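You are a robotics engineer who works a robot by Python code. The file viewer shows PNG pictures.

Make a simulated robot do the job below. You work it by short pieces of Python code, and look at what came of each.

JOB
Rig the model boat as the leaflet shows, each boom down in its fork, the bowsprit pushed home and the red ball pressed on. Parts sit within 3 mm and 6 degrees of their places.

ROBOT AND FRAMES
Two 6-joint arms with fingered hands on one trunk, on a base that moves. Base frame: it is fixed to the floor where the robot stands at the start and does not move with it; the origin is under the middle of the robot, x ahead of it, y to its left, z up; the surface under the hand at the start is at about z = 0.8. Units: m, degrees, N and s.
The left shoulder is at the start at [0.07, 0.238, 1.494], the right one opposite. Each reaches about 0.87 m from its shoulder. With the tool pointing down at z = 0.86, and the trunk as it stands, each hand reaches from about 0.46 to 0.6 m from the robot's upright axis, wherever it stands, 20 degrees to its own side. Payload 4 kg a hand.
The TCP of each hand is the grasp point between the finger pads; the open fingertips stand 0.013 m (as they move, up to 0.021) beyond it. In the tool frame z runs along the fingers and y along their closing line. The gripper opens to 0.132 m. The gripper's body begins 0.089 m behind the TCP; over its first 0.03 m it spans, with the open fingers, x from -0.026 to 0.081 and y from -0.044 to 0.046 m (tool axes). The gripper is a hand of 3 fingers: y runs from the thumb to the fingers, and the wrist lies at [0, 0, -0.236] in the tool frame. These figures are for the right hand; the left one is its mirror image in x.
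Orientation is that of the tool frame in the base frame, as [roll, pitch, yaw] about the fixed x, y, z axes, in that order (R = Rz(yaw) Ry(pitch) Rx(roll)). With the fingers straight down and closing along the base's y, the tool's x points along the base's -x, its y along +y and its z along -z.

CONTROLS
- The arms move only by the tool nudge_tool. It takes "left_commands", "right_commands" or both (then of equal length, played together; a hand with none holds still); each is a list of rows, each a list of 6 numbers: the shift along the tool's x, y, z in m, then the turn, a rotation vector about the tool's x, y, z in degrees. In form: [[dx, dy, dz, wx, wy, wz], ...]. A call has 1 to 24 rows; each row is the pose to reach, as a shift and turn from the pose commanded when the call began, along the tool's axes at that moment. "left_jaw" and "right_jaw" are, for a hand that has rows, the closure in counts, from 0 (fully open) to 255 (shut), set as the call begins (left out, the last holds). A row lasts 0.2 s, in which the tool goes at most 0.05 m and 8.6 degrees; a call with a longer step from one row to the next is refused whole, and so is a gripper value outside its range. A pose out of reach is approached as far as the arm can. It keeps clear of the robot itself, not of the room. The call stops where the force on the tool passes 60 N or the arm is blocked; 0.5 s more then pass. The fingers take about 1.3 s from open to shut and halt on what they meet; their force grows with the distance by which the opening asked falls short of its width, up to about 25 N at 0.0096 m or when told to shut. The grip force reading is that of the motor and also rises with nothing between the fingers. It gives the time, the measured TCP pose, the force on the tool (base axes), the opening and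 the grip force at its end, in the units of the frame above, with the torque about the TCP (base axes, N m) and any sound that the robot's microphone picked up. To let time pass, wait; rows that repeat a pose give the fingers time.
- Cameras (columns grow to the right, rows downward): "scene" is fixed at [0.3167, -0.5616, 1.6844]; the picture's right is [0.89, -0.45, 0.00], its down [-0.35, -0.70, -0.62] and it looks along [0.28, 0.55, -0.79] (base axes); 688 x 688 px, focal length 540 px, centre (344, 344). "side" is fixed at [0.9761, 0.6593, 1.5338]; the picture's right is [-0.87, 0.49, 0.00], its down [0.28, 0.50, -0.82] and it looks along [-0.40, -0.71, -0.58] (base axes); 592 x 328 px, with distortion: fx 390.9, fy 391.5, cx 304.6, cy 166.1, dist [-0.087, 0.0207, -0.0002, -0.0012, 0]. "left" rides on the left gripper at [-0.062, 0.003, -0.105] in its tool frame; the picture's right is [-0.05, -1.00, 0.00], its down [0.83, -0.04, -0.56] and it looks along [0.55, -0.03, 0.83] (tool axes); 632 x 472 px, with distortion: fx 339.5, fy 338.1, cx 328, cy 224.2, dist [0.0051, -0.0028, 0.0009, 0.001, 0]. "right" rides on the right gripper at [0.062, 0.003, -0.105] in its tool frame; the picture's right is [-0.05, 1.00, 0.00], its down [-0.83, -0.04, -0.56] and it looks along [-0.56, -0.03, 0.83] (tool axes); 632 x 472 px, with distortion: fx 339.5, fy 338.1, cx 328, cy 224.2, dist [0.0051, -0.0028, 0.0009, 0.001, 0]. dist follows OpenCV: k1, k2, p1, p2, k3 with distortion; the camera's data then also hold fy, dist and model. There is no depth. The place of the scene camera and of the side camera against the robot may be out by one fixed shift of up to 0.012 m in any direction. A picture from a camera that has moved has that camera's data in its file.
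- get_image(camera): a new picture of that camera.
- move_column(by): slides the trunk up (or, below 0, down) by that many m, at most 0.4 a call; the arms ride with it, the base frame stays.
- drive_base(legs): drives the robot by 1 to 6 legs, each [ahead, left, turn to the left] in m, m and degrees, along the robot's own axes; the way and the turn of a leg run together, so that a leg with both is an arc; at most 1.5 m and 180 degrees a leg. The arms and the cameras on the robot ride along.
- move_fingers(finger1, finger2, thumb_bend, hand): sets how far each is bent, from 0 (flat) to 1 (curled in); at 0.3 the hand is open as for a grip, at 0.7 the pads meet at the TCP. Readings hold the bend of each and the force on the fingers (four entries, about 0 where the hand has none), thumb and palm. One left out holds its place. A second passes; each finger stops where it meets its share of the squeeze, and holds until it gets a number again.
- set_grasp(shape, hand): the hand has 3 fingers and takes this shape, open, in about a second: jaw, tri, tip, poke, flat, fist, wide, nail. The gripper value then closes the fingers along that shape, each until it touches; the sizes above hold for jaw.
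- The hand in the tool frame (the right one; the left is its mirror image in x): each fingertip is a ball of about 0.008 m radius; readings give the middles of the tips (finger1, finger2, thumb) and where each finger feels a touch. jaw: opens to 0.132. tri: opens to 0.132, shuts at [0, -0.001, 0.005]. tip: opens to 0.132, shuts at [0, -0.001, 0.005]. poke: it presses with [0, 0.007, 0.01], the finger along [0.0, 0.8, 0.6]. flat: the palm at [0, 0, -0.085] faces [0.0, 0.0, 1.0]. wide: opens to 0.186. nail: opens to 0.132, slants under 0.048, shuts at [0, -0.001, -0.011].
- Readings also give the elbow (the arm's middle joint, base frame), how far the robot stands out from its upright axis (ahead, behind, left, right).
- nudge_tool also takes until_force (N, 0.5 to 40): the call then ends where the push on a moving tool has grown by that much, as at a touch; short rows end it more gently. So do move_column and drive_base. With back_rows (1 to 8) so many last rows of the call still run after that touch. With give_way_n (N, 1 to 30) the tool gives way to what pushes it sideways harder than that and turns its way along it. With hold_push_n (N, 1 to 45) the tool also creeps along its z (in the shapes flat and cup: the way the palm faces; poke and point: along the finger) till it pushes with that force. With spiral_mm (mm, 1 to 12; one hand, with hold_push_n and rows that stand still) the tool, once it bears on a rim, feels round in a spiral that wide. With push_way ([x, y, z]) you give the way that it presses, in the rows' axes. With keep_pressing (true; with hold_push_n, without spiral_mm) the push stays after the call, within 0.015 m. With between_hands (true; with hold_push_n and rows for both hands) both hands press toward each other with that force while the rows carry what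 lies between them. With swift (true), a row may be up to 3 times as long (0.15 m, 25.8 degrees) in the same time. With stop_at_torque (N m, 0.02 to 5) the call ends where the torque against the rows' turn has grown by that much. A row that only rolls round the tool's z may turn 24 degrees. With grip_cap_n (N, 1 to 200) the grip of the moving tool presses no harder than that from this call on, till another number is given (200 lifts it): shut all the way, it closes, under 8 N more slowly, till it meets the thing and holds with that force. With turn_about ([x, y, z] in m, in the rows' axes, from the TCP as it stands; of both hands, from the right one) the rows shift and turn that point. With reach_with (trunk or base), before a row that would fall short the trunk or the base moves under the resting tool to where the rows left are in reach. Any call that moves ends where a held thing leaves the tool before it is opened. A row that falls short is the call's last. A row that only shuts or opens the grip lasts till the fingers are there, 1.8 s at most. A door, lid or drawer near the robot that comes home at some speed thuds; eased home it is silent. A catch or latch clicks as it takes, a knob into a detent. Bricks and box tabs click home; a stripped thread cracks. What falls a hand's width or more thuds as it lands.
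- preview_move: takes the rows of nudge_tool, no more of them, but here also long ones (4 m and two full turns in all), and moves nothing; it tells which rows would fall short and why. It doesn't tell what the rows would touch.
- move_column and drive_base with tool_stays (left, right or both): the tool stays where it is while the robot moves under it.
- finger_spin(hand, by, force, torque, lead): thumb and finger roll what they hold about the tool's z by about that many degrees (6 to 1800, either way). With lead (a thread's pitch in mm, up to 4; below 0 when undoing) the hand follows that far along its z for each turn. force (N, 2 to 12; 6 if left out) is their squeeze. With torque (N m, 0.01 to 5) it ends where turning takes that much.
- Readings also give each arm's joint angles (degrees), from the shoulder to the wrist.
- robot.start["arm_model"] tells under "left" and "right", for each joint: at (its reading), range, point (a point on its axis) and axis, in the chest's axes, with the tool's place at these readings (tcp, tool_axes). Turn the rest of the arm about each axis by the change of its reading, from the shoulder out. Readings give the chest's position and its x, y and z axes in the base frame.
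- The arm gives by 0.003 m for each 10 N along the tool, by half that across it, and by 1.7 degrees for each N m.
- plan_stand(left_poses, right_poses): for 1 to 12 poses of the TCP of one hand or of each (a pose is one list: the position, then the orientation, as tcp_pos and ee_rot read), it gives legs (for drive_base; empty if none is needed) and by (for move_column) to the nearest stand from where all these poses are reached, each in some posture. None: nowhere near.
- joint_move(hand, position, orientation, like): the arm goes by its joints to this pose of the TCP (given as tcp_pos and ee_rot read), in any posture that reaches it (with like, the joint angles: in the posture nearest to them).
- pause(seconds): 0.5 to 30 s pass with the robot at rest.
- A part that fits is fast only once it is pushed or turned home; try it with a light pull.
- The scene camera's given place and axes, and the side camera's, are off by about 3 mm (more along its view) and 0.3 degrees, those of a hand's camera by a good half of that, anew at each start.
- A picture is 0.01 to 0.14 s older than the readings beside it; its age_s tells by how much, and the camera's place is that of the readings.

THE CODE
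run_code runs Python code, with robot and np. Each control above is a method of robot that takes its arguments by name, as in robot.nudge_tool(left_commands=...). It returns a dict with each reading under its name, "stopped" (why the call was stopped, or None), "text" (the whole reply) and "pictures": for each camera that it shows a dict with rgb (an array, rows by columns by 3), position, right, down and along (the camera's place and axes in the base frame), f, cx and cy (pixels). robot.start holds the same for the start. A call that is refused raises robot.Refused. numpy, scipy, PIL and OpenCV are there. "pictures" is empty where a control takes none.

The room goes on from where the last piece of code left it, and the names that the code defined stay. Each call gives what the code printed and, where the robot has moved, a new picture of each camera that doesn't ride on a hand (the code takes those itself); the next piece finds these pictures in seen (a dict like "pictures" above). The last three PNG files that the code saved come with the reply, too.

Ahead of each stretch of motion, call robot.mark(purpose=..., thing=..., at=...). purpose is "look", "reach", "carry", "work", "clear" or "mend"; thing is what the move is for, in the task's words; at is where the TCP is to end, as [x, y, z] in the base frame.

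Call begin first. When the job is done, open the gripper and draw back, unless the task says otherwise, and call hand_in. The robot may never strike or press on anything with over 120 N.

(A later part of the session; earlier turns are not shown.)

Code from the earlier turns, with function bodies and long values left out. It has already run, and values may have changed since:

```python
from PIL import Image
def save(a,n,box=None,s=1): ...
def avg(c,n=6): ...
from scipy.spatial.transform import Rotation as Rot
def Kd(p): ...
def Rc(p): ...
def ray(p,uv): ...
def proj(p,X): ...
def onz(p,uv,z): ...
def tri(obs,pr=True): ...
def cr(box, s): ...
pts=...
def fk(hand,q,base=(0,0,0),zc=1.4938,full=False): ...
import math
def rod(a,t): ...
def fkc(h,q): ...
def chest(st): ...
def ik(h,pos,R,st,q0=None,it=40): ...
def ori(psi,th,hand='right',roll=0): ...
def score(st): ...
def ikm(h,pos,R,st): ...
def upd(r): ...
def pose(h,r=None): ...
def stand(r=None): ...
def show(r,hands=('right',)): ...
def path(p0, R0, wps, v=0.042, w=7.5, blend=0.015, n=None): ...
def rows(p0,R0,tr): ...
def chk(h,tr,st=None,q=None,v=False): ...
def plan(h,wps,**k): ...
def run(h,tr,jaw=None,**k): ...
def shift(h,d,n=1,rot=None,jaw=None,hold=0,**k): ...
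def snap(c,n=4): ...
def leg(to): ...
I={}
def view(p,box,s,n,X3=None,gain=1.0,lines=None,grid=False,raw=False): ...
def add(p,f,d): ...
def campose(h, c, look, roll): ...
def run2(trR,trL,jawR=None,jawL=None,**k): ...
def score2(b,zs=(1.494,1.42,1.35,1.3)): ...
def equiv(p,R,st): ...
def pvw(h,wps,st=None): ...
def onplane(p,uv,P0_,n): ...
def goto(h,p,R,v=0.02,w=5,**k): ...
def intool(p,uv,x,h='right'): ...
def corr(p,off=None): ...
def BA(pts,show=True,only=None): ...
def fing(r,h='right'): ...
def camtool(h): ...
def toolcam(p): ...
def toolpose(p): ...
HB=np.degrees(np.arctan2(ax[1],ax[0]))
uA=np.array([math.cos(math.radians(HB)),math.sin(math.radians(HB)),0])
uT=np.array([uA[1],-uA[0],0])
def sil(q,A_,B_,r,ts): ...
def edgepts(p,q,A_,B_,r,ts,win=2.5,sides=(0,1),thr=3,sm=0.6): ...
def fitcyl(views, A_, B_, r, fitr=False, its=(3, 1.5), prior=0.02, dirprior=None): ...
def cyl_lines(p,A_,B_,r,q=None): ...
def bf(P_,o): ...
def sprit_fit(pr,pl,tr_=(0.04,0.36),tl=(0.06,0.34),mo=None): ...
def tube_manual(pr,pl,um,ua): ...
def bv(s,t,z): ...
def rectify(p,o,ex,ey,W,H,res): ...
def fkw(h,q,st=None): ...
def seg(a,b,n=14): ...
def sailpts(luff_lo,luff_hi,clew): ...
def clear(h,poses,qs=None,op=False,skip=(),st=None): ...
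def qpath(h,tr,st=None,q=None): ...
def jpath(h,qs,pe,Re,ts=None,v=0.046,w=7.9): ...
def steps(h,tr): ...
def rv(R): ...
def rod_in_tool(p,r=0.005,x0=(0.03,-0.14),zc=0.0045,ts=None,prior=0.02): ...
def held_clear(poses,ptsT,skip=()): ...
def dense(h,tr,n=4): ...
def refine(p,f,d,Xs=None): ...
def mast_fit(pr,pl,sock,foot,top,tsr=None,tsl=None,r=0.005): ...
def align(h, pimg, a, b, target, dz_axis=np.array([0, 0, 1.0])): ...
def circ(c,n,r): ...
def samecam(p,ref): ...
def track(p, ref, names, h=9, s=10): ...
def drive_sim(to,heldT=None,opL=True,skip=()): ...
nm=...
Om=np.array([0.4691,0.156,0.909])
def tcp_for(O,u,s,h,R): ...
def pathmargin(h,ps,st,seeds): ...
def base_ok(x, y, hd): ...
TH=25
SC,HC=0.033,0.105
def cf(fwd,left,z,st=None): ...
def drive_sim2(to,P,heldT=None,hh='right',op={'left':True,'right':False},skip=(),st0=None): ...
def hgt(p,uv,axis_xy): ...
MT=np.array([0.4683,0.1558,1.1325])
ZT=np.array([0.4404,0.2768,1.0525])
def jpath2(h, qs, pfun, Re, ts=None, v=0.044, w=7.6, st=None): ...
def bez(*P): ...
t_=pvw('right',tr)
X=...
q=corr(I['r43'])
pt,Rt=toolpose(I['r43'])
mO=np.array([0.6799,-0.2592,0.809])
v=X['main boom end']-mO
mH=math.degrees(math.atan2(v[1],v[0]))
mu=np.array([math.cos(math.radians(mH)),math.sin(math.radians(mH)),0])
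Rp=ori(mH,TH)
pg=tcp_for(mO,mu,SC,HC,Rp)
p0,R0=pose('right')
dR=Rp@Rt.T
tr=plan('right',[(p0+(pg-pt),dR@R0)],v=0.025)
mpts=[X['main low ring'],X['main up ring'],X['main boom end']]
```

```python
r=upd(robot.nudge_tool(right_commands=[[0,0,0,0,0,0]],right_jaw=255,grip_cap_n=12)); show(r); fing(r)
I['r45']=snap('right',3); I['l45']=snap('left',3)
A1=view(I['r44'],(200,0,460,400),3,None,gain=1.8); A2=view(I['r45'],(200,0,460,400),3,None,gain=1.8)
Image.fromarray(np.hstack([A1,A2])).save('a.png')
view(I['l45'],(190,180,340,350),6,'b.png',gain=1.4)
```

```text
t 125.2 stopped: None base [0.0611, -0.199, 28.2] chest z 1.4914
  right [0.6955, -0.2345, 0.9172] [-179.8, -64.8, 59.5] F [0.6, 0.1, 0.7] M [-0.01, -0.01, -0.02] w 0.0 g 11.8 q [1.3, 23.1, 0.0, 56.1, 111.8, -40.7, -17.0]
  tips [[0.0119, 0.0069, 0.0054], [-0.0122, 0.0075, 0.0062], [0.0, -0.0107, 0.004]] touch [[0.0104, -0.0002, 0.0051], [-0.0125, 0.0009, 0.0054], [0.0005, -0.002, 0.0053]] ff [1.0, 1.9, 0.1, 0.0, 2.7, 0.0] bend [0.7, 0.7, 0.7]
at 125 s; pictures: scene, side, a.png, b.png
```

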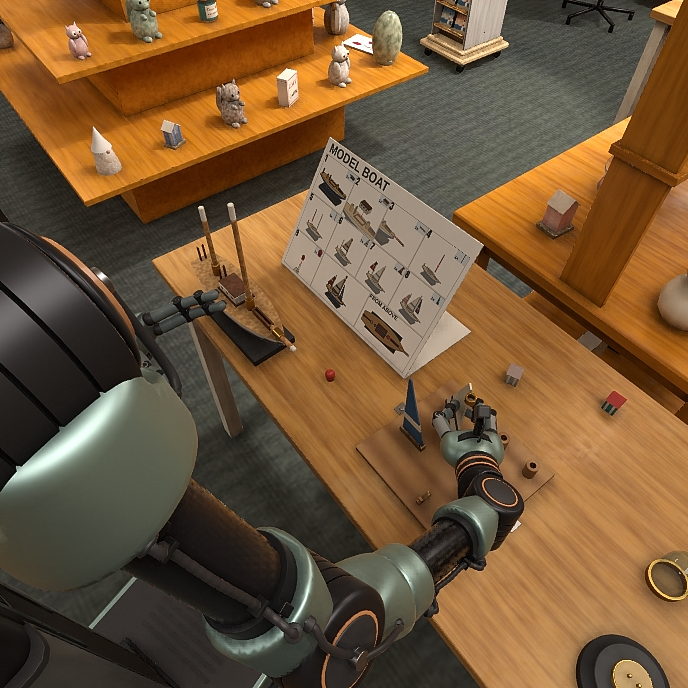

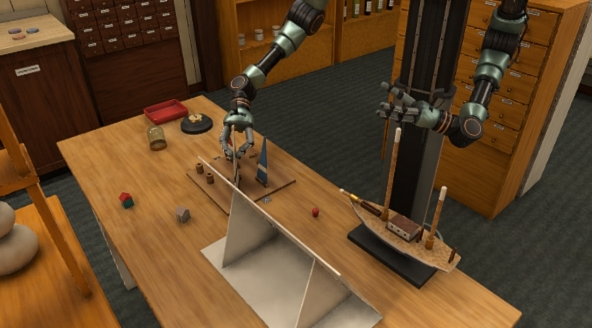

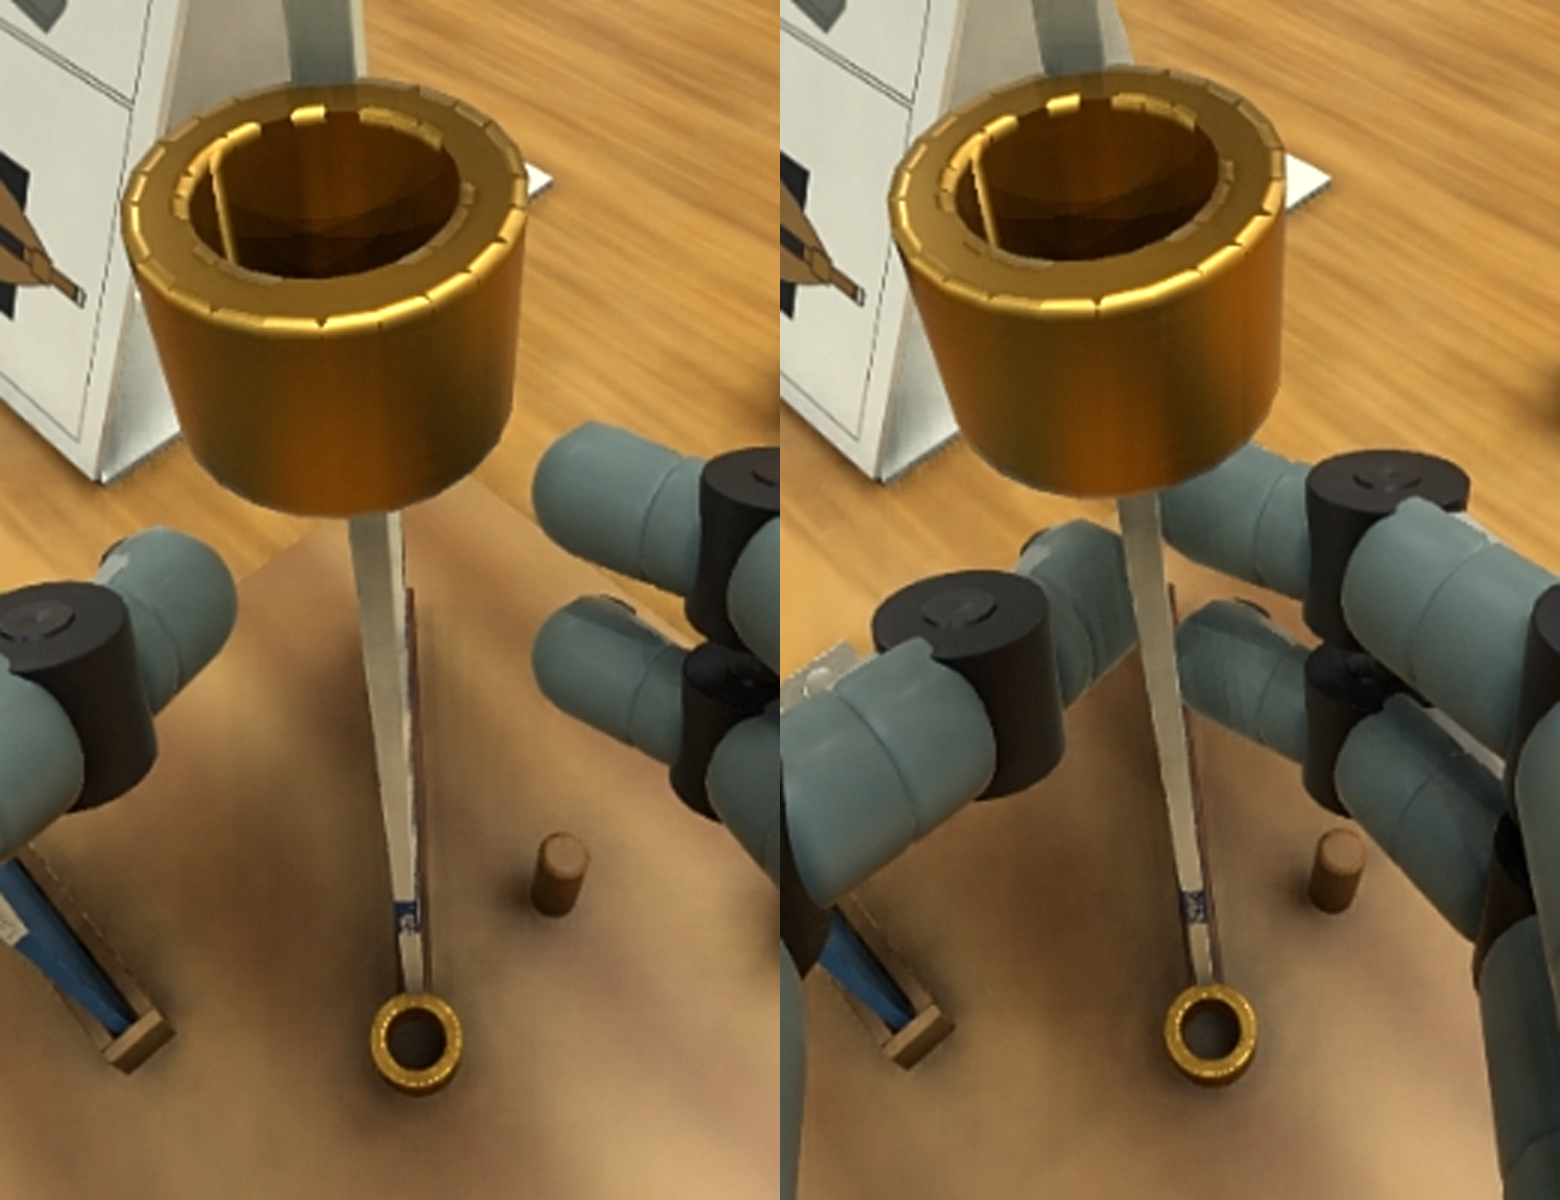

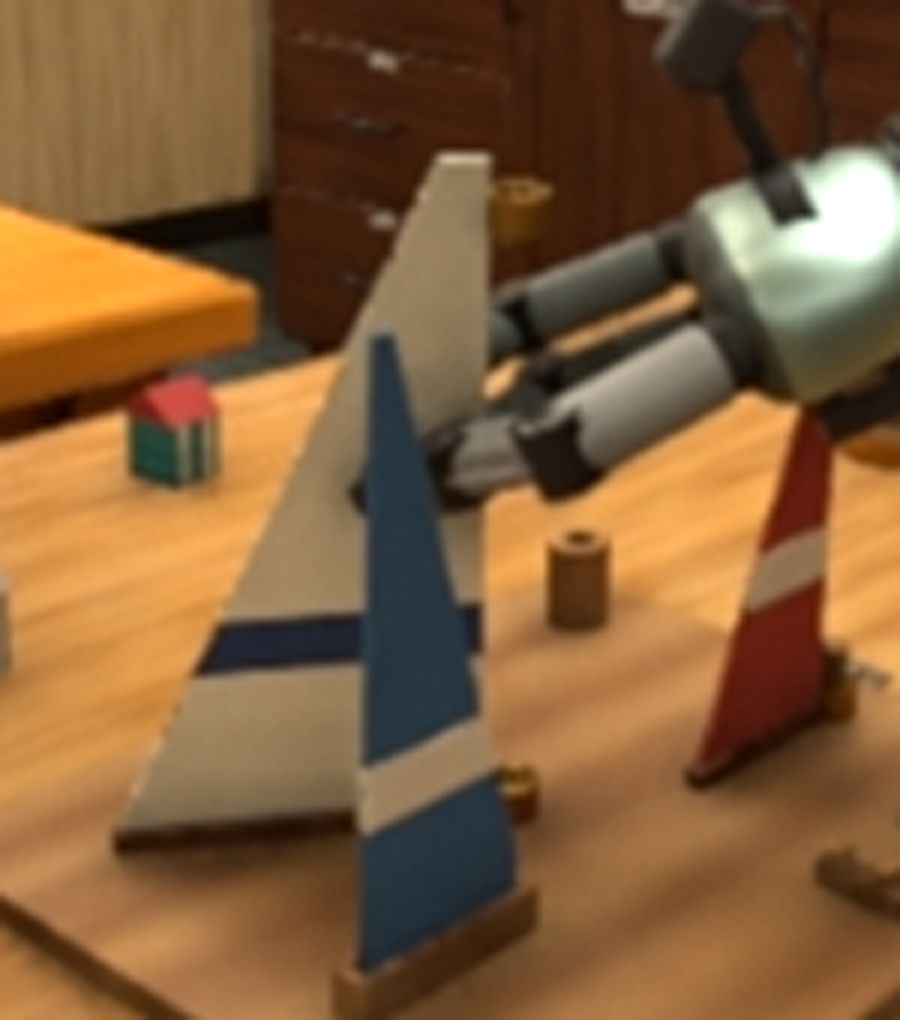

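```python
def tochest(P,stA,stB):
    # pose P held at stand stA, as it lies when the robot is at stB
    o,Rch=chest(stA); o2,Rch2=chest(stB); M=Rch2@Rch.T; return o2+M@(P[0]-o),M@P[1]
def sailpts(O,u,L,H,top=0.018):
    out=[]
    for h in np.linspace(0,H,12):
        for s in np.linspace(-0.008,L+(top-L)*h/H,6): out.append(O+u*s+np.array([0,0,h]))
    return np.array(out)
pt,Rt=toolpose(I['r44']); sailT=(sailpts(mO,mu,0.105,0.191)-pt)@Rt
# ring centres in the tool frame, from the right camera
def ring_tool(p,uv_up,w_up,uv_low,D=0.171,dia=0.0168):
    tc=toolcam(p); o,v=ray(tc,uv_up); U=o+v*(dia*tc['f']/w_up)/(v@tc['along'])
    o,v2=ray(tc,uv_low); bq=(o-U)@v2; t=-bq+math.sqrt(bq*bq-((o-U)@(o-U)-D*D)); return U,o+v2*t
f=cr((200,0),3)
U4,L4=ring_tool(I['r44'],f(325,197),405/3,f(416.5,1040)); U5,L5=ring_tool(I['r45'],f(1087.5-780,183),400/3,f(1211-780,1030))
print(U4,L4,Rt@(U4-L4)/0.171, Rt.T@(X['main up ring']-pt),Rt.T@(X['main low ring']-pt)); print(U5,L5,Rt@(U5-L5)/0.171)
stP=(-0.03,-0.06,44,1.4914)
dRs=Rot.align_vectors([U4-L4],[U5-L5])[0].as_matrix()   # undo the tilt that the grip gave
Rb=ori(HB,TH)@dRs; pb=MT+np.array([0,0,0.016+0.0107])-Rb@L5; print(pb)
pc,Rc_=tochest((pb,Rb),stP,stand()); print(pc)
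p0,R0=pose('right')
tr=plan('right',[(p0+np.array([0,0,0.03]),R0),(p0+np.array([-0.002,0.005,0.17]),Rot.from_rotvec([0,0,np.radians(8)]).as_matrix()@R0),(pc,Rc_)],v=0.04,blend=0.025)
qs=qpath('right',tr); chk('right',tr); clear('right',tr,qs,skip=('mainsail',)); held_clear(tr,sailT,skip=('mainsail',)); print(pvw('right',tr)); steps('right',tr)
E=drive_sim2(stP,{'right':(pc,Rc_),'left':pose('left')},heldT=sailT,skip=('mainsail',))
```

```text
[ 0.0542  0.0003 -0.0588] [-0.1003  0.0005  0.0144] [-0.0018 -0.0013  1.    ] [ 0.0542 -0.0003 -0.0586] [-0.1    -0.0008  0.0153]
[ 0.0546 -0.0005 -0.0579] [-0.0996  0.0032  0.0159] [-0.0215  0.0056  0.9998]
[0.4607 0.1828 1.2561]
[ 0.5993 -0.099   1.2561]
right 12 margins [34, 37, 41, 45, 49, 47, 42, 37, 33, 30, 28, 27] maxstep 10 q end [  6.  34.   0. 117.  81. -68.  50.] elbow [ 0.3721 -0.5024  1.2298] wrist [ 0.5919 -0.3127  1.3569]
  clear mm {'red': (34, 0, 7), 'jib': (31, 0, 3)}
  held clear mm {'red': (38, 0), 'jib': (48, 0)}
every row is in reach
max step 0.0379 3.21 3.21
drive [ 0.008  0.167 15.8  ] {'right': [0.461, 0.183, 1.256], 'left': [0.194, 0.161, 1.088]}
  clear mm {}
  clear mm {}
  held clear mm {'mainmast': (10, 28)}
at 125 s; pictures: scene, side
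```

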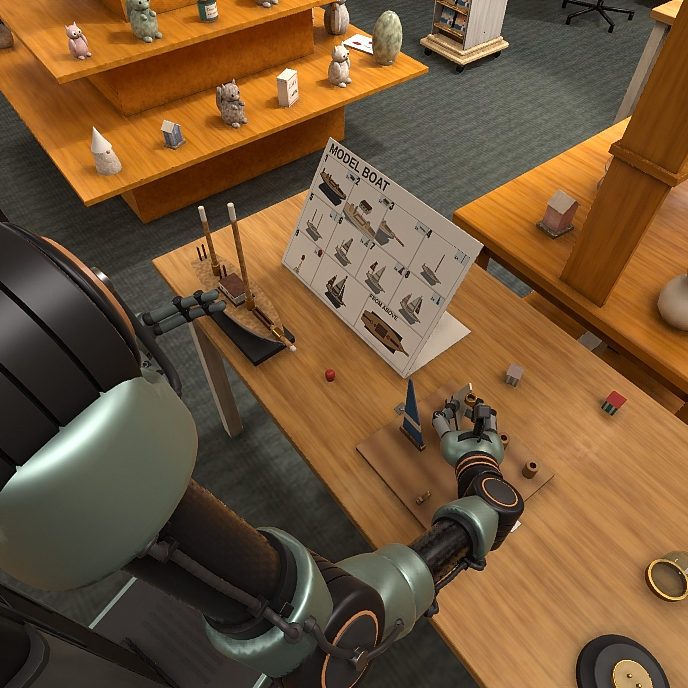

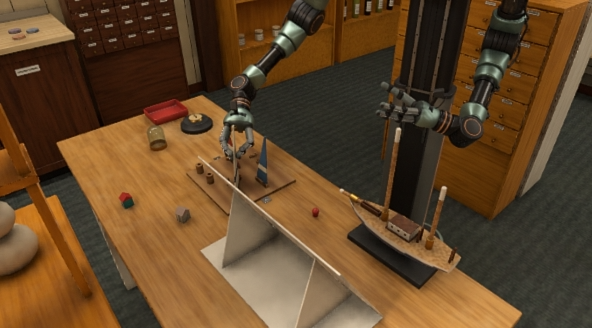

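```python
stP=(-0.06,0.01,42,1.4914)
print(pathmargin('right',[(pb-np.array([0,0,dz]),Rb) for dz in (0,0.08,0.16,0.24)],stP,[[0,10,0,80,90,-60,0]]))
pc,Rc_=tochest((pb,Rb),stP,stand()); print(pc)
tr=plan('right',[(p0+np.array([0,0,0.03]),R0),(p0+np.array([-0.002,0.003,0.17]),Rot.from_rotvec([0,0,np.radians(8)]).as_matrix()@R0),(pc,Rc_)],v=0.04,blend=0.025)
qs=qpath('right',tr); chk('right',tr); clear('right',tr,qs,skip=('mainsail',)); held_clear(tr,sailT,skip=('mainsail',)); print(pvw('right',tr)); steps('right',tr)
print(pvw('right',[(pb-np.array([0,0,dz]),Rb) for dz in (0,0.06,0.12,0.18,0.245)],st=stP))
E=drive_sim2(stP,{'right':(pc,Rc_),'left':pose('left')},heldT=sailT,skip=('mainsail',))
def camat(h,P):
    t,R=camtool(h); q=dict(I['l45' if h=='left' else 'r45']); q['position']=P[0]+P[1]@t; q['right'],q['down'],q['along']=(P[1]@R).T; return q
q=camat('left',E['left']); print([proj(q,x).round() for x in (MT,Om,X['forkM1'],ZT,MT+np.array([0,0,0.2]))])
```

```text
(np.float64(29.733428712194254), array([ -0.,  52.,   0., 114., 101., -57.,  41.]), array([ -1.,  25.,   0.,  79.,  92., -64.,   2.]))
[ 0.6079 -0.1554  1.2561]
right 11 margins [34, 37, 41, 46, 50, 46, 41, 37, 33, 31, 30] maxstep 10 q end [ -0.  52.   0. 114. 101. -57.  41.] elbow [ 0.3816 -0.5818  1.2938] wrist [ 0.608  -0.3692  1.3569]
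  clear mm {'red': (34, 0, 7), 'jib': (31, 0, 3)}
  held clear mm {'red': (38, 0), 'jib': (48, 0)}
every row is in reach
max step 0.0388 4.14 4.14
every row is in reach
drive [ 0.021  0.241 13.8  ] {'right': [0.461, 0.183, 1.256], 'left': [0.172, 0.223, 1.088]}
  clear mm {}
  clear mm {}
  held clear mm {'mainmast': (10, 28)}
[array([258., 112.]), array([258., 289.]), array([180., 302.]), array([146., 188.]), array([257., -96.])]
at 125 s; pictures: scene, side
```

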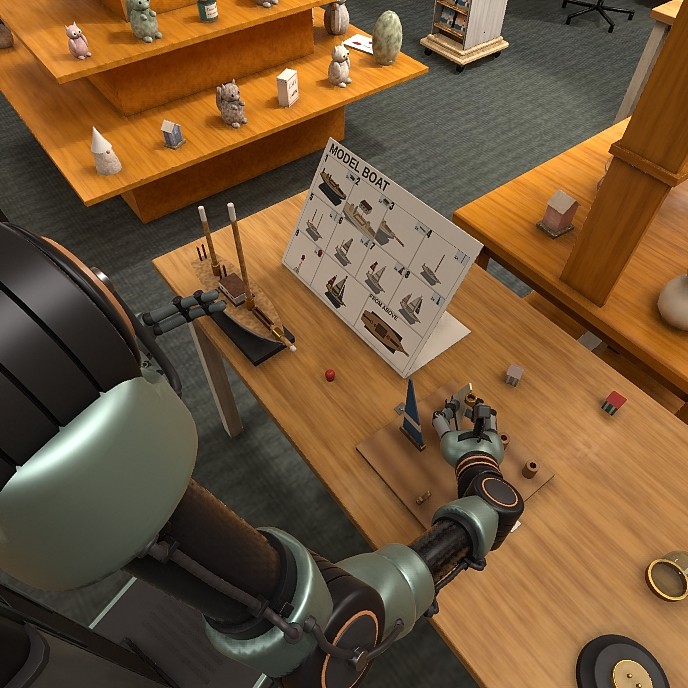

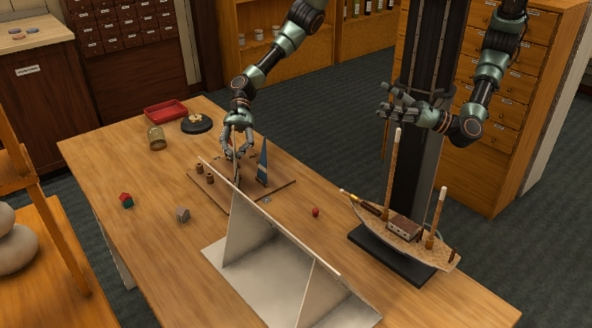

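```python
robot.mark(purpose='carry',thing='main sail',at=[0.461,0.183,1.017])
r=run('right',tr,jaw=255,grip_cap_n=20); fing(r)
I['r46']=snap('right',3); I['l46']=snap('left',3)
A1=view(I['r45'],(200,0,460,400),3,None,gain=1.8); A2=view(I['r46'],(200,0,460,400),3,None,gain=1.8)
Image.fromarray(np.hstack([A1,A2])).save('a.png')
```

```text
t 128.4 stopped: None base [0.0611, -0.199, 28.2] chest z 1.4914
  right [0.6045, -0.1549, 1.2552] [-178.1, -65.0, 87.6] F [0.2, -0.9, -1.3] M [0.03, 0.01, 0.0] w 0.0 g 19.5 q [-1.7, 52.9, 0.0, 115.6, 100.9, -55.1, 40.5]
  tips [[0.0119, 0.0069, 0.0054], [-0.0119, 0.008, 0.0053], [0.001, -0.0065, 0.0042]] touch [[0.0104, 0.0026, 0.0054], [-0.0121, 0.0028, 0.004], [0.0001, -0.0006, 0.0041]] ff [10.0, 8.6, 0.1, 0.0, 18.7, 0.0] bend [0.7, 0.7, 0.7]
at 128 s; pictures: scene, side, a.png
```

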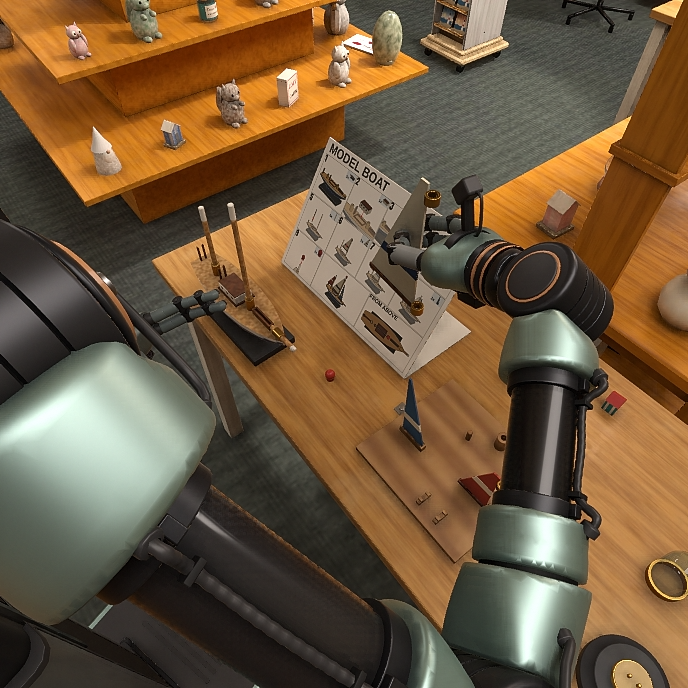

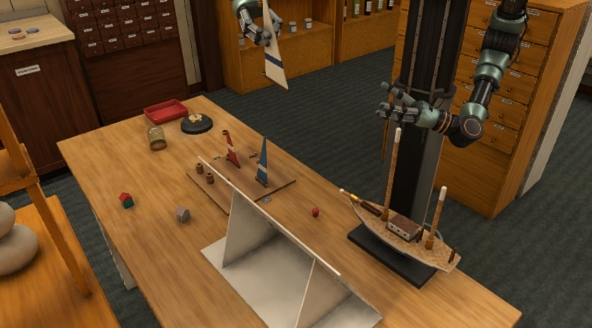

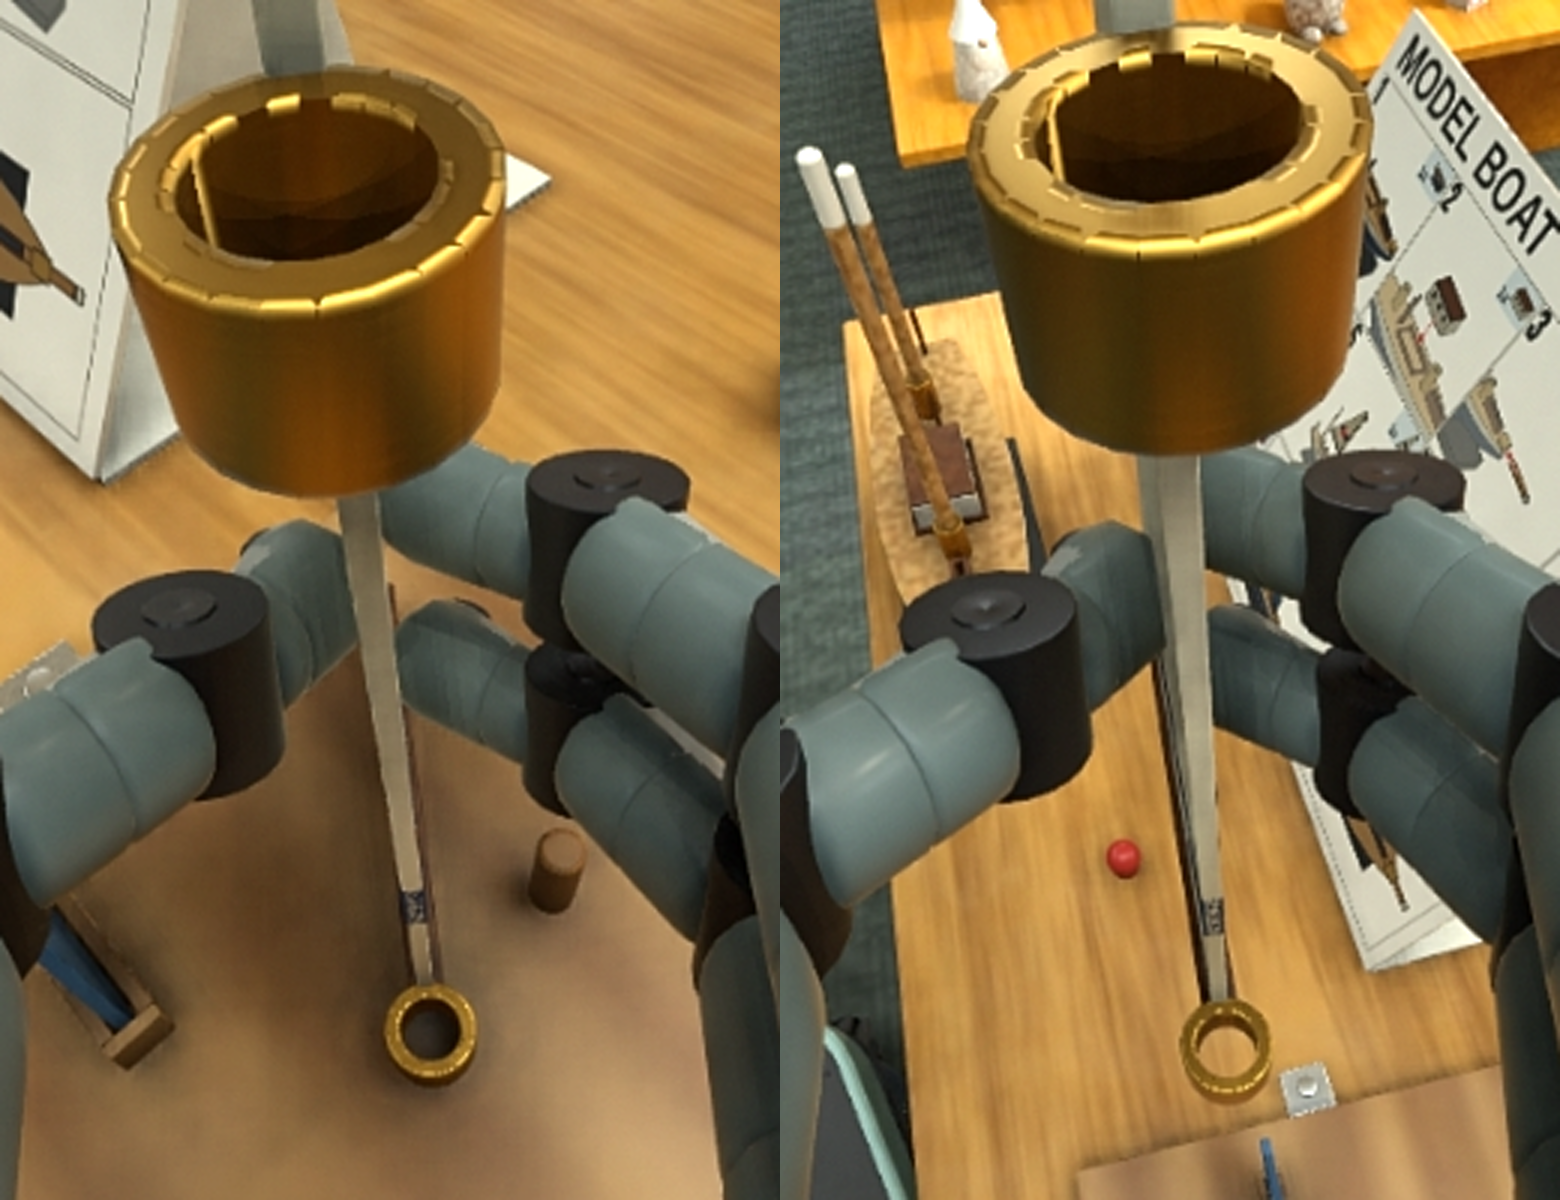

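```python
f=cr((200,0),3)
U6,L6=ring_tool(I['r46'],f(1172-780,136),405/3,f(1226-780,1046)); p0,R0=pose('right'); print(U6,L6,R0@(U6-L6)/0.171,'low ring bottom z',(p0+R0@L6)[2]-0.0107)
r=upd(robot.drive_base(legs=[leg(stP)])); show(r,('right','left'))
I['r47']=snap('right',3); I['l47']=snap('left',3)
view(I['r47'],(200,0,460,472),3,'a.png',[MT]+[X[k] for k in nm],gain=1.8)
view(I['l47'],(130,20,380,350),4,'b.png',[MT,ZT]+[X[k] for k in nm],gain=1.4)
```

```text
[ 0.0561  0.0031 -0.0574] [-0.0999  0.0059  0.0126] [-0.0017  0.0143  0.9999] low ring bottom z 1.1486071535059361
t 130.8 stopped: None base [-0.0615, 0.0113, 42.0] chest z 1.4924
  right [0.4529, 0.1854, 1.2544] [-178.3, -64.9, 101.5] F [-0.5, -0.7, 0.6] M [-0.01, -0.01, 0.0] w 0.0 g 19.9 q [-1.8, 53.0, 0.0, 115.7, 100.9, -55.1, 40.5]
  left [0.1687, 0.2254, 1.0864] [0.1, 70.9, -27.6] F [0.9, -0.1, 1.2] M [0.01, 0.01, -0.02] w 0.1319 g 0.1 q [-23.1, -3.6, 0.0, 84.8, 112.9, -82.2, -33.7]
at 131 s; pictures: scene, side, a.png, b.png
```

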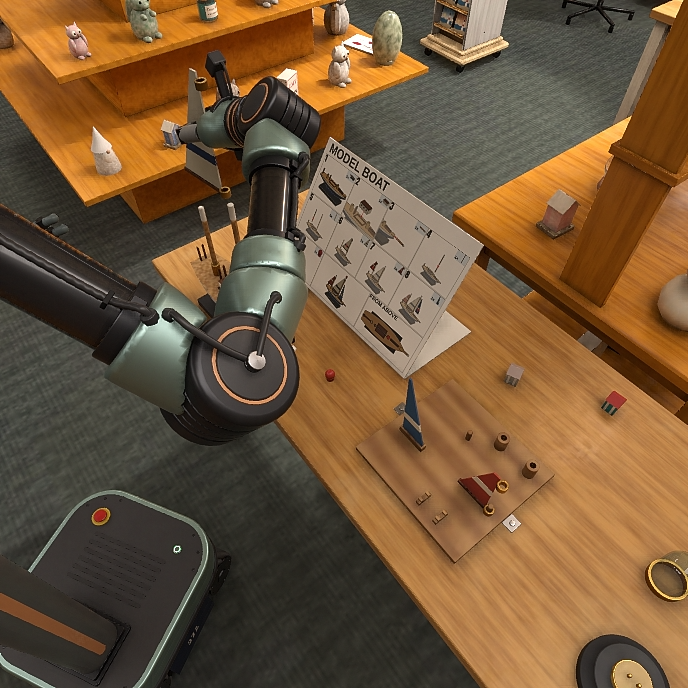

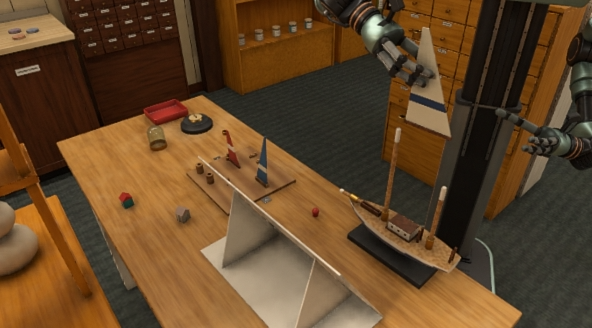

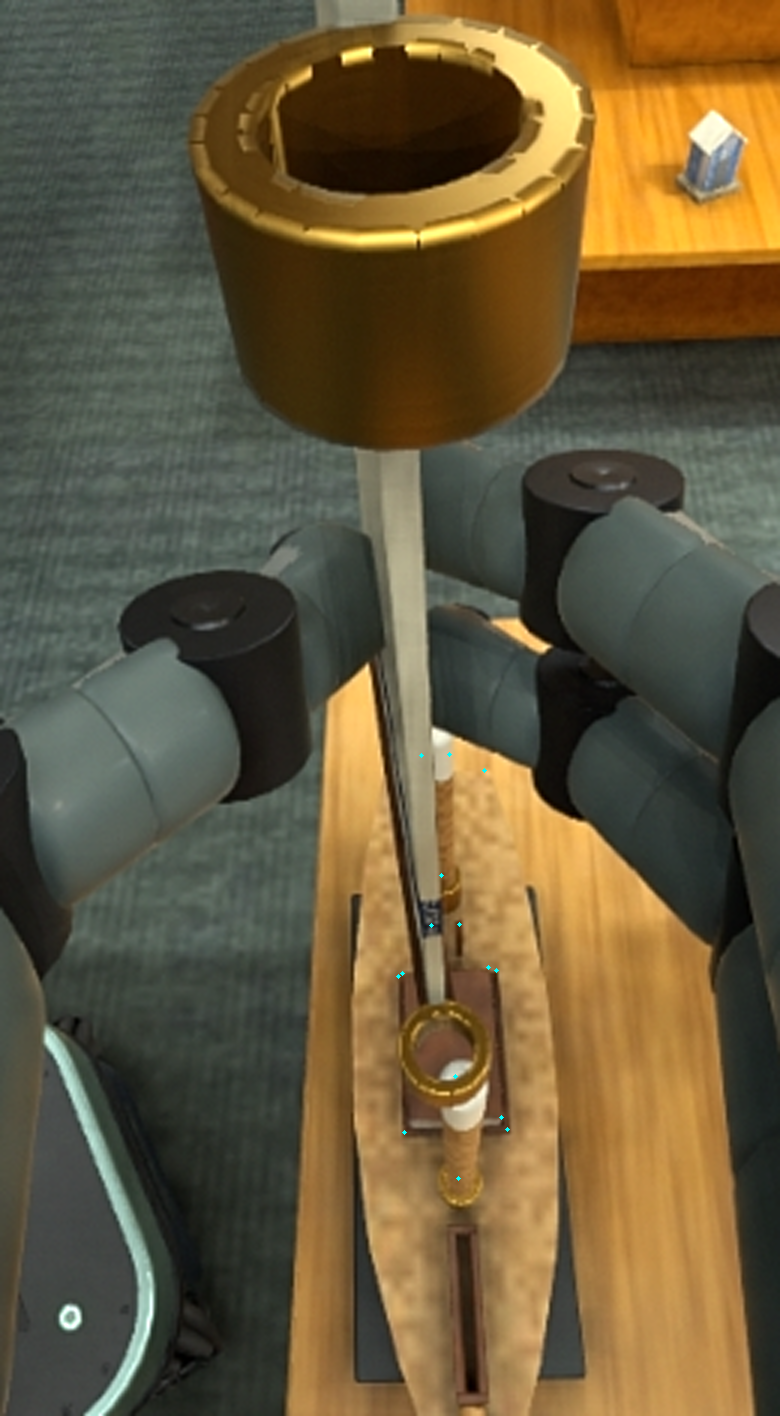

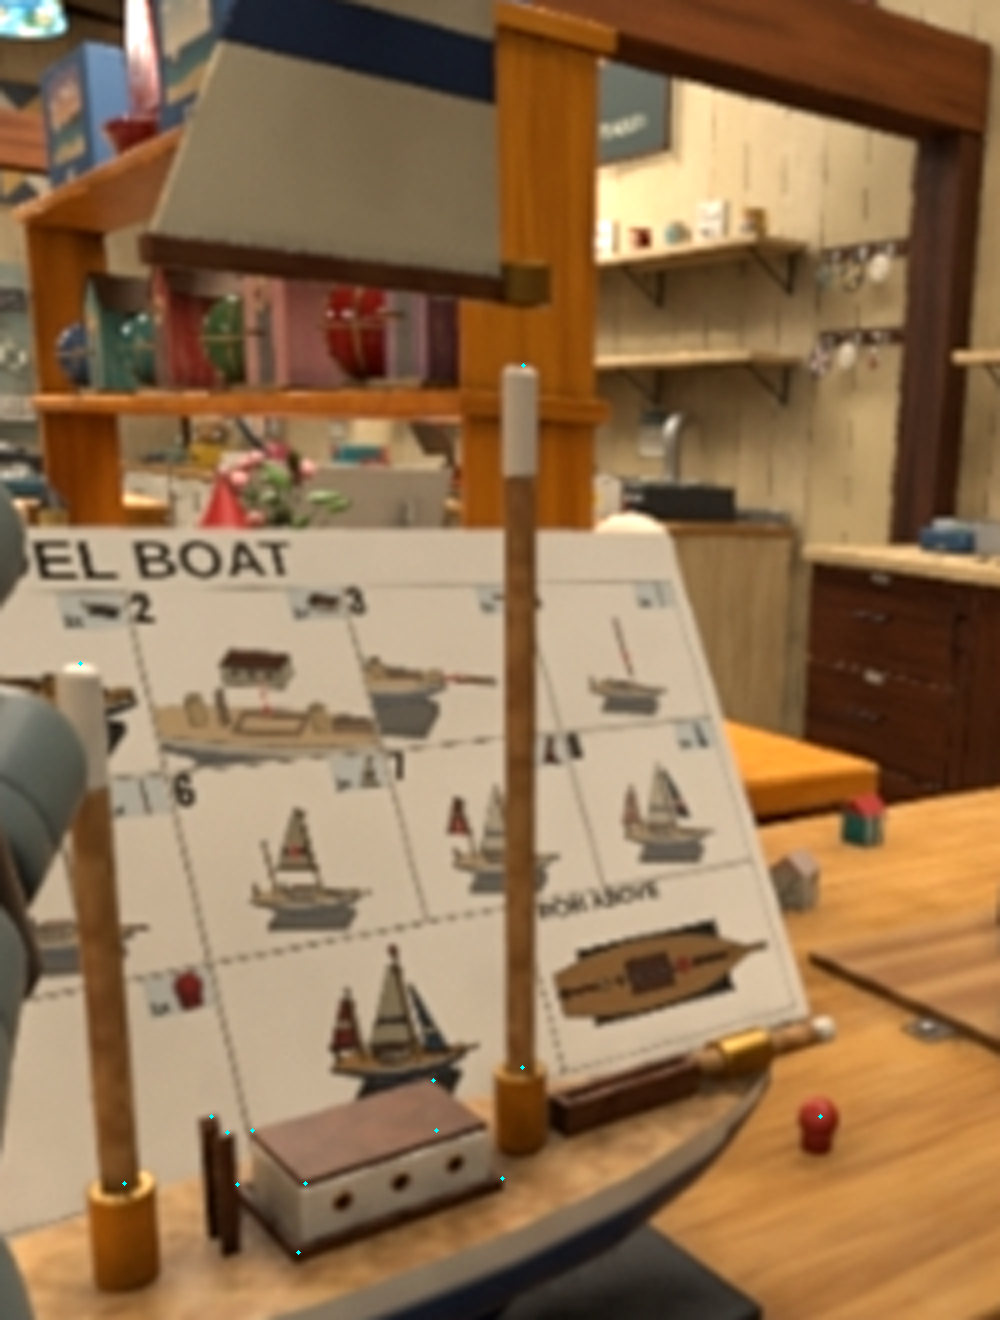

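```python
X['MT']=MT; X['ZT']=ZT
view(I['r47'],(305,290,395,472),7,'a.png',gain=1.8)
view(I['l47'],(150,60,300,150),9,'b.png',gain=1.4)
view(I['r47'],(250,0,410,160),6,'c.png',gain=1.8)
```

```text
at 131 s; pictures: a.png, b.png, c.png
```

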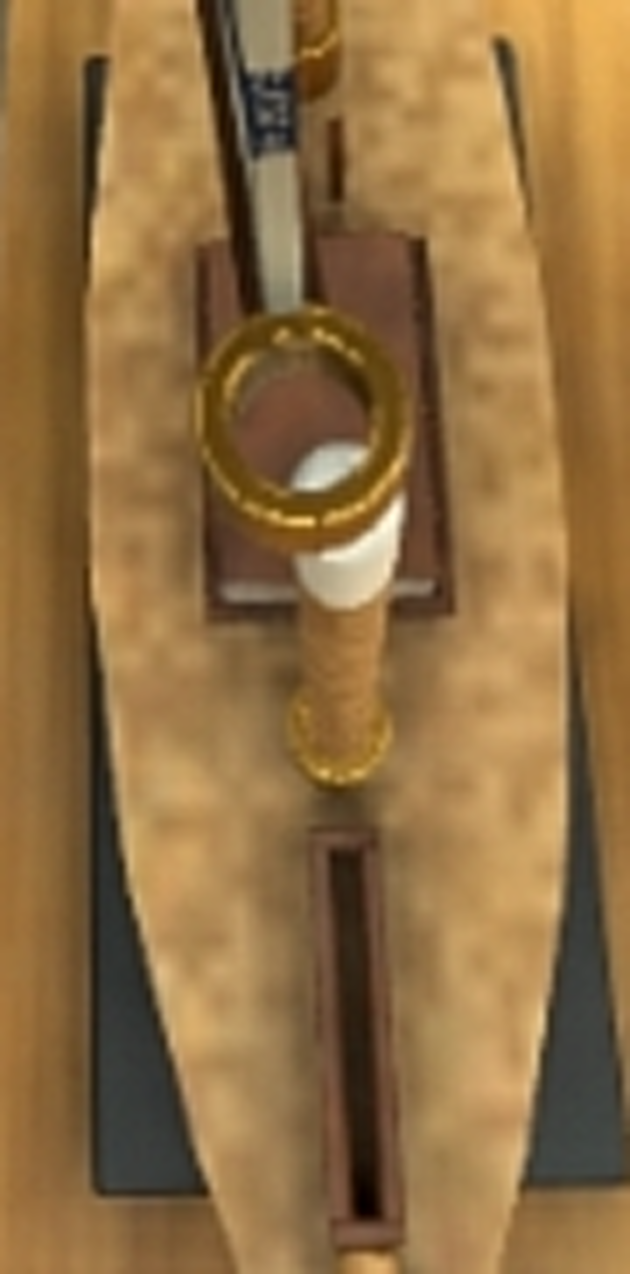

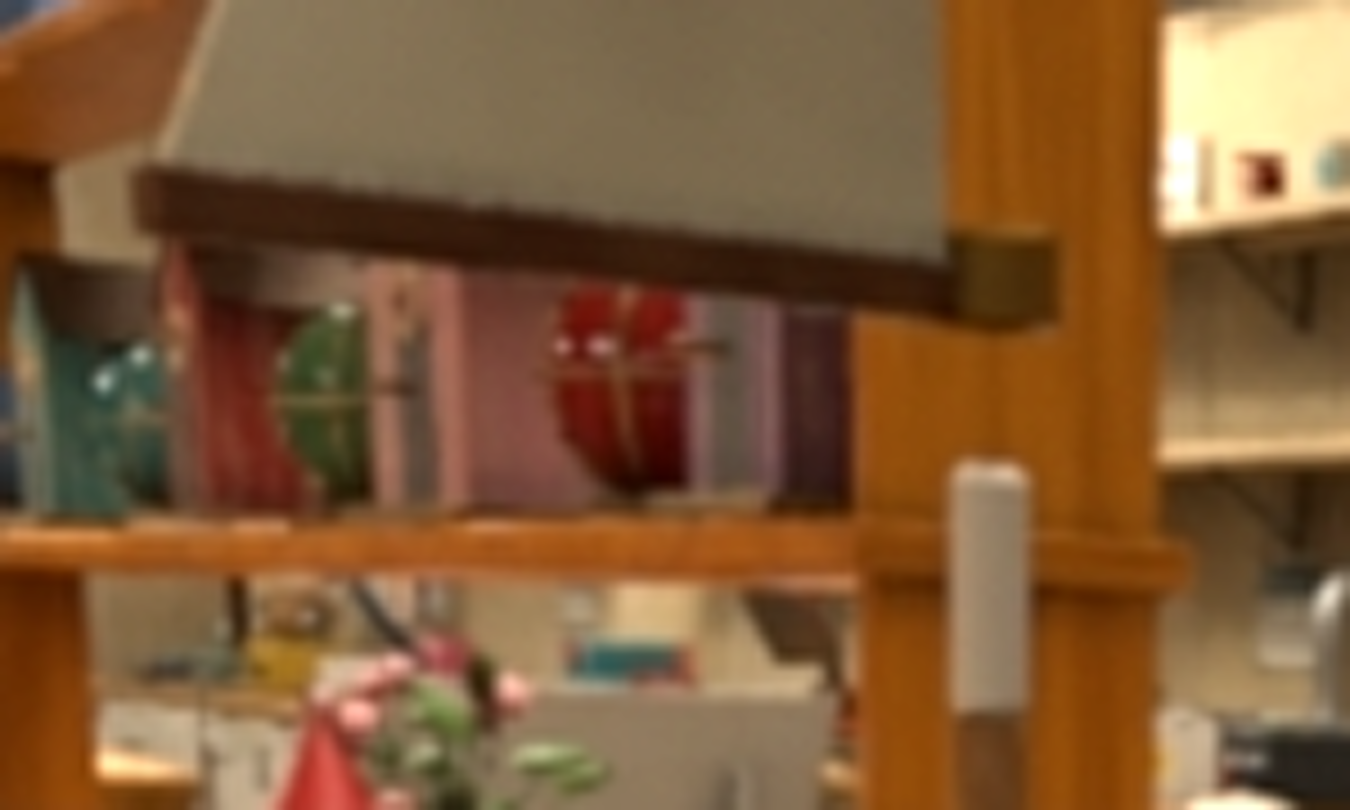

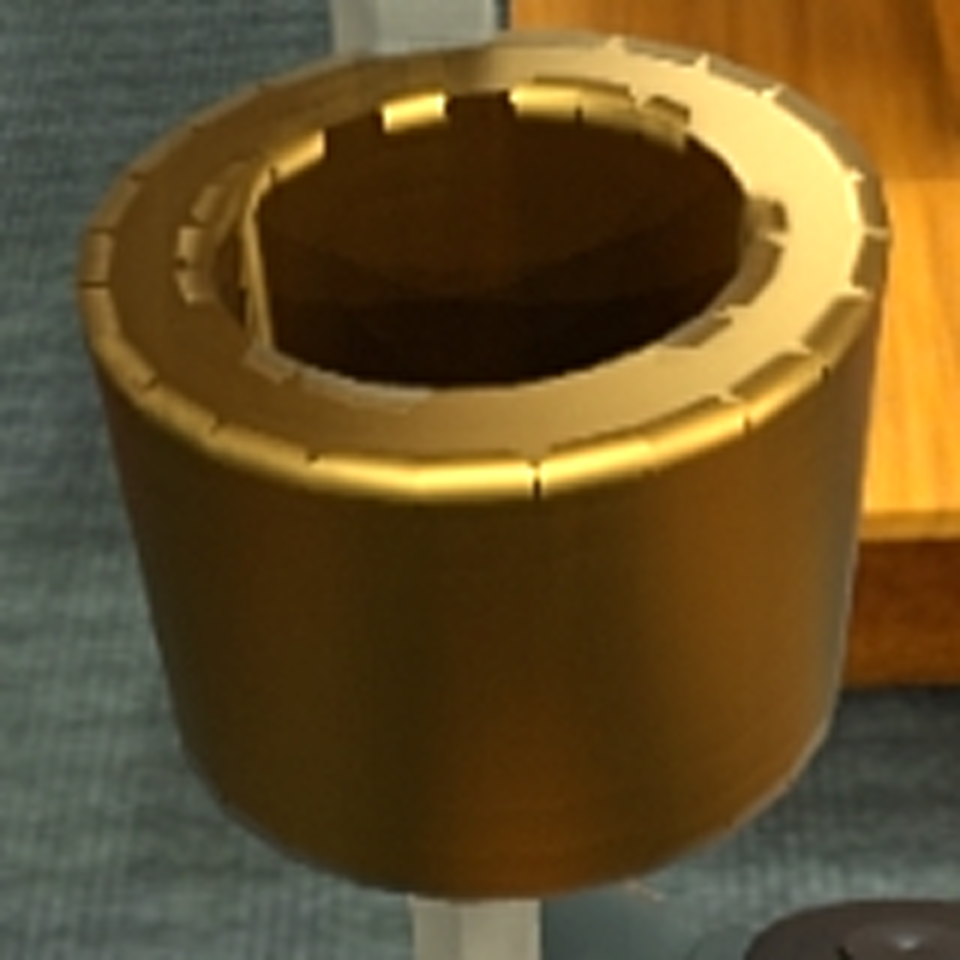

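```python
X['MTs']=MT-np.array([0,0,0.002])
refine(I['r47'],cr((305,290),7),{'MTs':(347,499),'sock main':(339,736),'slotAN':(311,826),'slotAF':(381,824),'slotFN':(330,1228),'slotFF':(405,1224),'frame1':(455,612),'frame3':(210,620)})
f4=cr((130,20),4); f9=cr((150,60),9); ident=lambda x,y:(x,y)
refine(I['l47'],ident,{'MT':f9(990,461),'sock main':f4(520,1069),'sock miz':f4(123,1184),'ZT':f4(79,664),'forkM1':f4(209,1119),'forkM2':f4(226,1135),'roofAN':f4(303,1183),'ball':f4(818,1116)})
f3=cr((200,0),3); f7=cr((305,290),7)
U7,L7=ring_tool(I['r47'],f3(392,128),405/3,f7(305,416)); pt,Rt=toolpose(I['r47']); Uw,Lw=pt+Rt@U7,pt+Rt@L7; ax=(Uw-Lw)/0.171
print(U7,L7,'low-MT',bf(Lw,MT),'up-MT',bf(Uw,MT))
q=corr(I['r47'])
for u in [f3(368,660),f3(390,830),f3(412,995),f7(197,0),f7(240,310),f7(321,300)]:
    print('boom edge',bf(onplane(q,u,Lw-ax*0.006,ax),Lw))
ql=corr(I['l47'])
for nme,u in [('ring',f9(991,238)),('ringb',f9(991,322)),('boom end',f9(135,205)),('boom root',f9(950,287)),('luff',f9(948,250)),('luff top',f4(496,10))]: print(nme,bf(onplane(ql,u,Lw,uT),MT))
view(I['r47'],(250,0,410,420),3,'a.png',gain=1.8,lines=[circ(Uw,ax,0.0084),circ(Uw-ax*0.0105,ax,0.0084),circ(Uw,ax,0.0055),circ(Lw,ax,0.0084),circ(X['MTs'],(0,0,1),0.0049)])
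```

```text
refine right [-1.86 -1.78 -0.73] [-0.13  0.08 -0.12] res [-0.8 -0.3  0.  -2.2  0.3  0.2 -0.2  0.6  0.6  1.3  0.   2.4 -0.4 -0.8  0.4 -1. ]
  refine left [ 0.08 -0.22 -0.19] [-0.01  0.06  0.05] res [ 0.2  0.2  0.2 -0.2 -0.2  0.2 -0.3  0.   0.2 -0.4 -0.1 -0.4  0.   0.2  0.2  0.2]
[ 0.0564  0.0032 -0.0573] [-0.0999  0.0057  0.0121] low-MT [ 1.26 -2.96 27.88] up-MT [  5.14  -3.71 198.83]
boom edge [ 89.68 -13.55  -8.1 ]
boom edge [46.05 -9.37 -7.09]
boom edge [11.24 -5.93 -6.28]
boom edge [37.04 -7.68 -6.88]
boom edge [ 9.76 -4.9  -6.24]
boom edge [10.33  1.83 -6.23]
ring [ 1.85 -2.96 26.83]
ringb [ 1.88 -2.96 16.85]
boom end [104.08  -2.96  17.41]
boom root [ 7.72 -2.96 20.36]
luff [ 7.97 -2.96 24.67]
luff top [ 9.06 -2.96 90.08]
at 131 s; pictures: a.png
```

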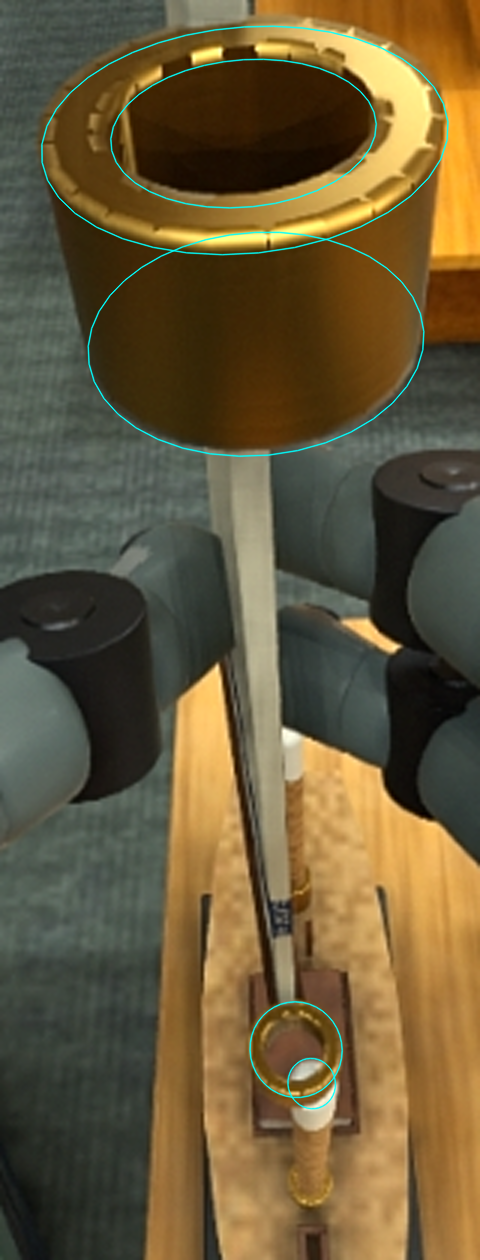

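```python
def frame(ax,bd):
    z=ax/np.linalg.norm(ax); x=bd-z*(bd@z); x/=np.linalg.norm(x); return np.array([x,np.cross(z,x),z]).T
def sail_move(h,pimg,Lw,ax,bd,target,hd=None):
    dR=frame(np.array([0,0,1.]),uA if hd is None else hd)@frame(ax,bd).T; pn,Rn=toolpose(pimg); pnew=target+dR@(pn-Lw); return pnew-pn,np.degrees(rv(dR))
Lw2=MT+bv(1.6,-3.0,27.3); ax2=bv(3.5,-0.75,171); bd=bv(78.4,-7.6,-1.8)
dp,w=sail_move('right',I['r47'],Lw2,ax2,bd,MT+np.array([0,0,0.0135])); print(dp,w)
r=shift('right',dp,n=2,rot=w); fing(r)
I['r48']=snap('right',3); I['l48']=snap('left',3)
samecam(I['l48'],I['l47'])
view(I['r48'],(300,200,400,440),6,'a.png',gain=1.8)
view(I['l48'],(150,60,300,150),9,'b.png',gain=1.4)
view(I['r48'],(250,0,410,160),6,'c.png',gain=1.8)
```

```text
[ 0.0069 -0.0018 -0.0132] [ 1.1078  0.4603 -5.5384]
t 131.8 stopped: None base [-0.0614, 0.0112, 41.9] chest z 1.4929
  right [0.4619, 0.1821, 1.2412] [-177.1, -66.4, 95.0] F [0.0, 0.1, 0.7] M [0.03, 0.0, 0.0] w 0.0 g 20.0 q [-6.6, 54.2, 0.0, 117.1, 99.2, -46.7, 42.2]
  tips [[0.0119, 0.0069, 0.0054], [-0.0119, 0.008, 0.0053], [0.001, -0.0065, 0.0042]] touch [[0.0109, 0.002, 0.0052], [-0.0113, 0.0023, 0.0038], [-0.0003, 0.0002, 0.0046]] ff [9.9, 9.0, 0.0, 0.0, 18.9, 0.0] bend [0.7, 0.7, 0.7]
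at 132 s; pictures: scene, side, a.png, b.png, c.png
```

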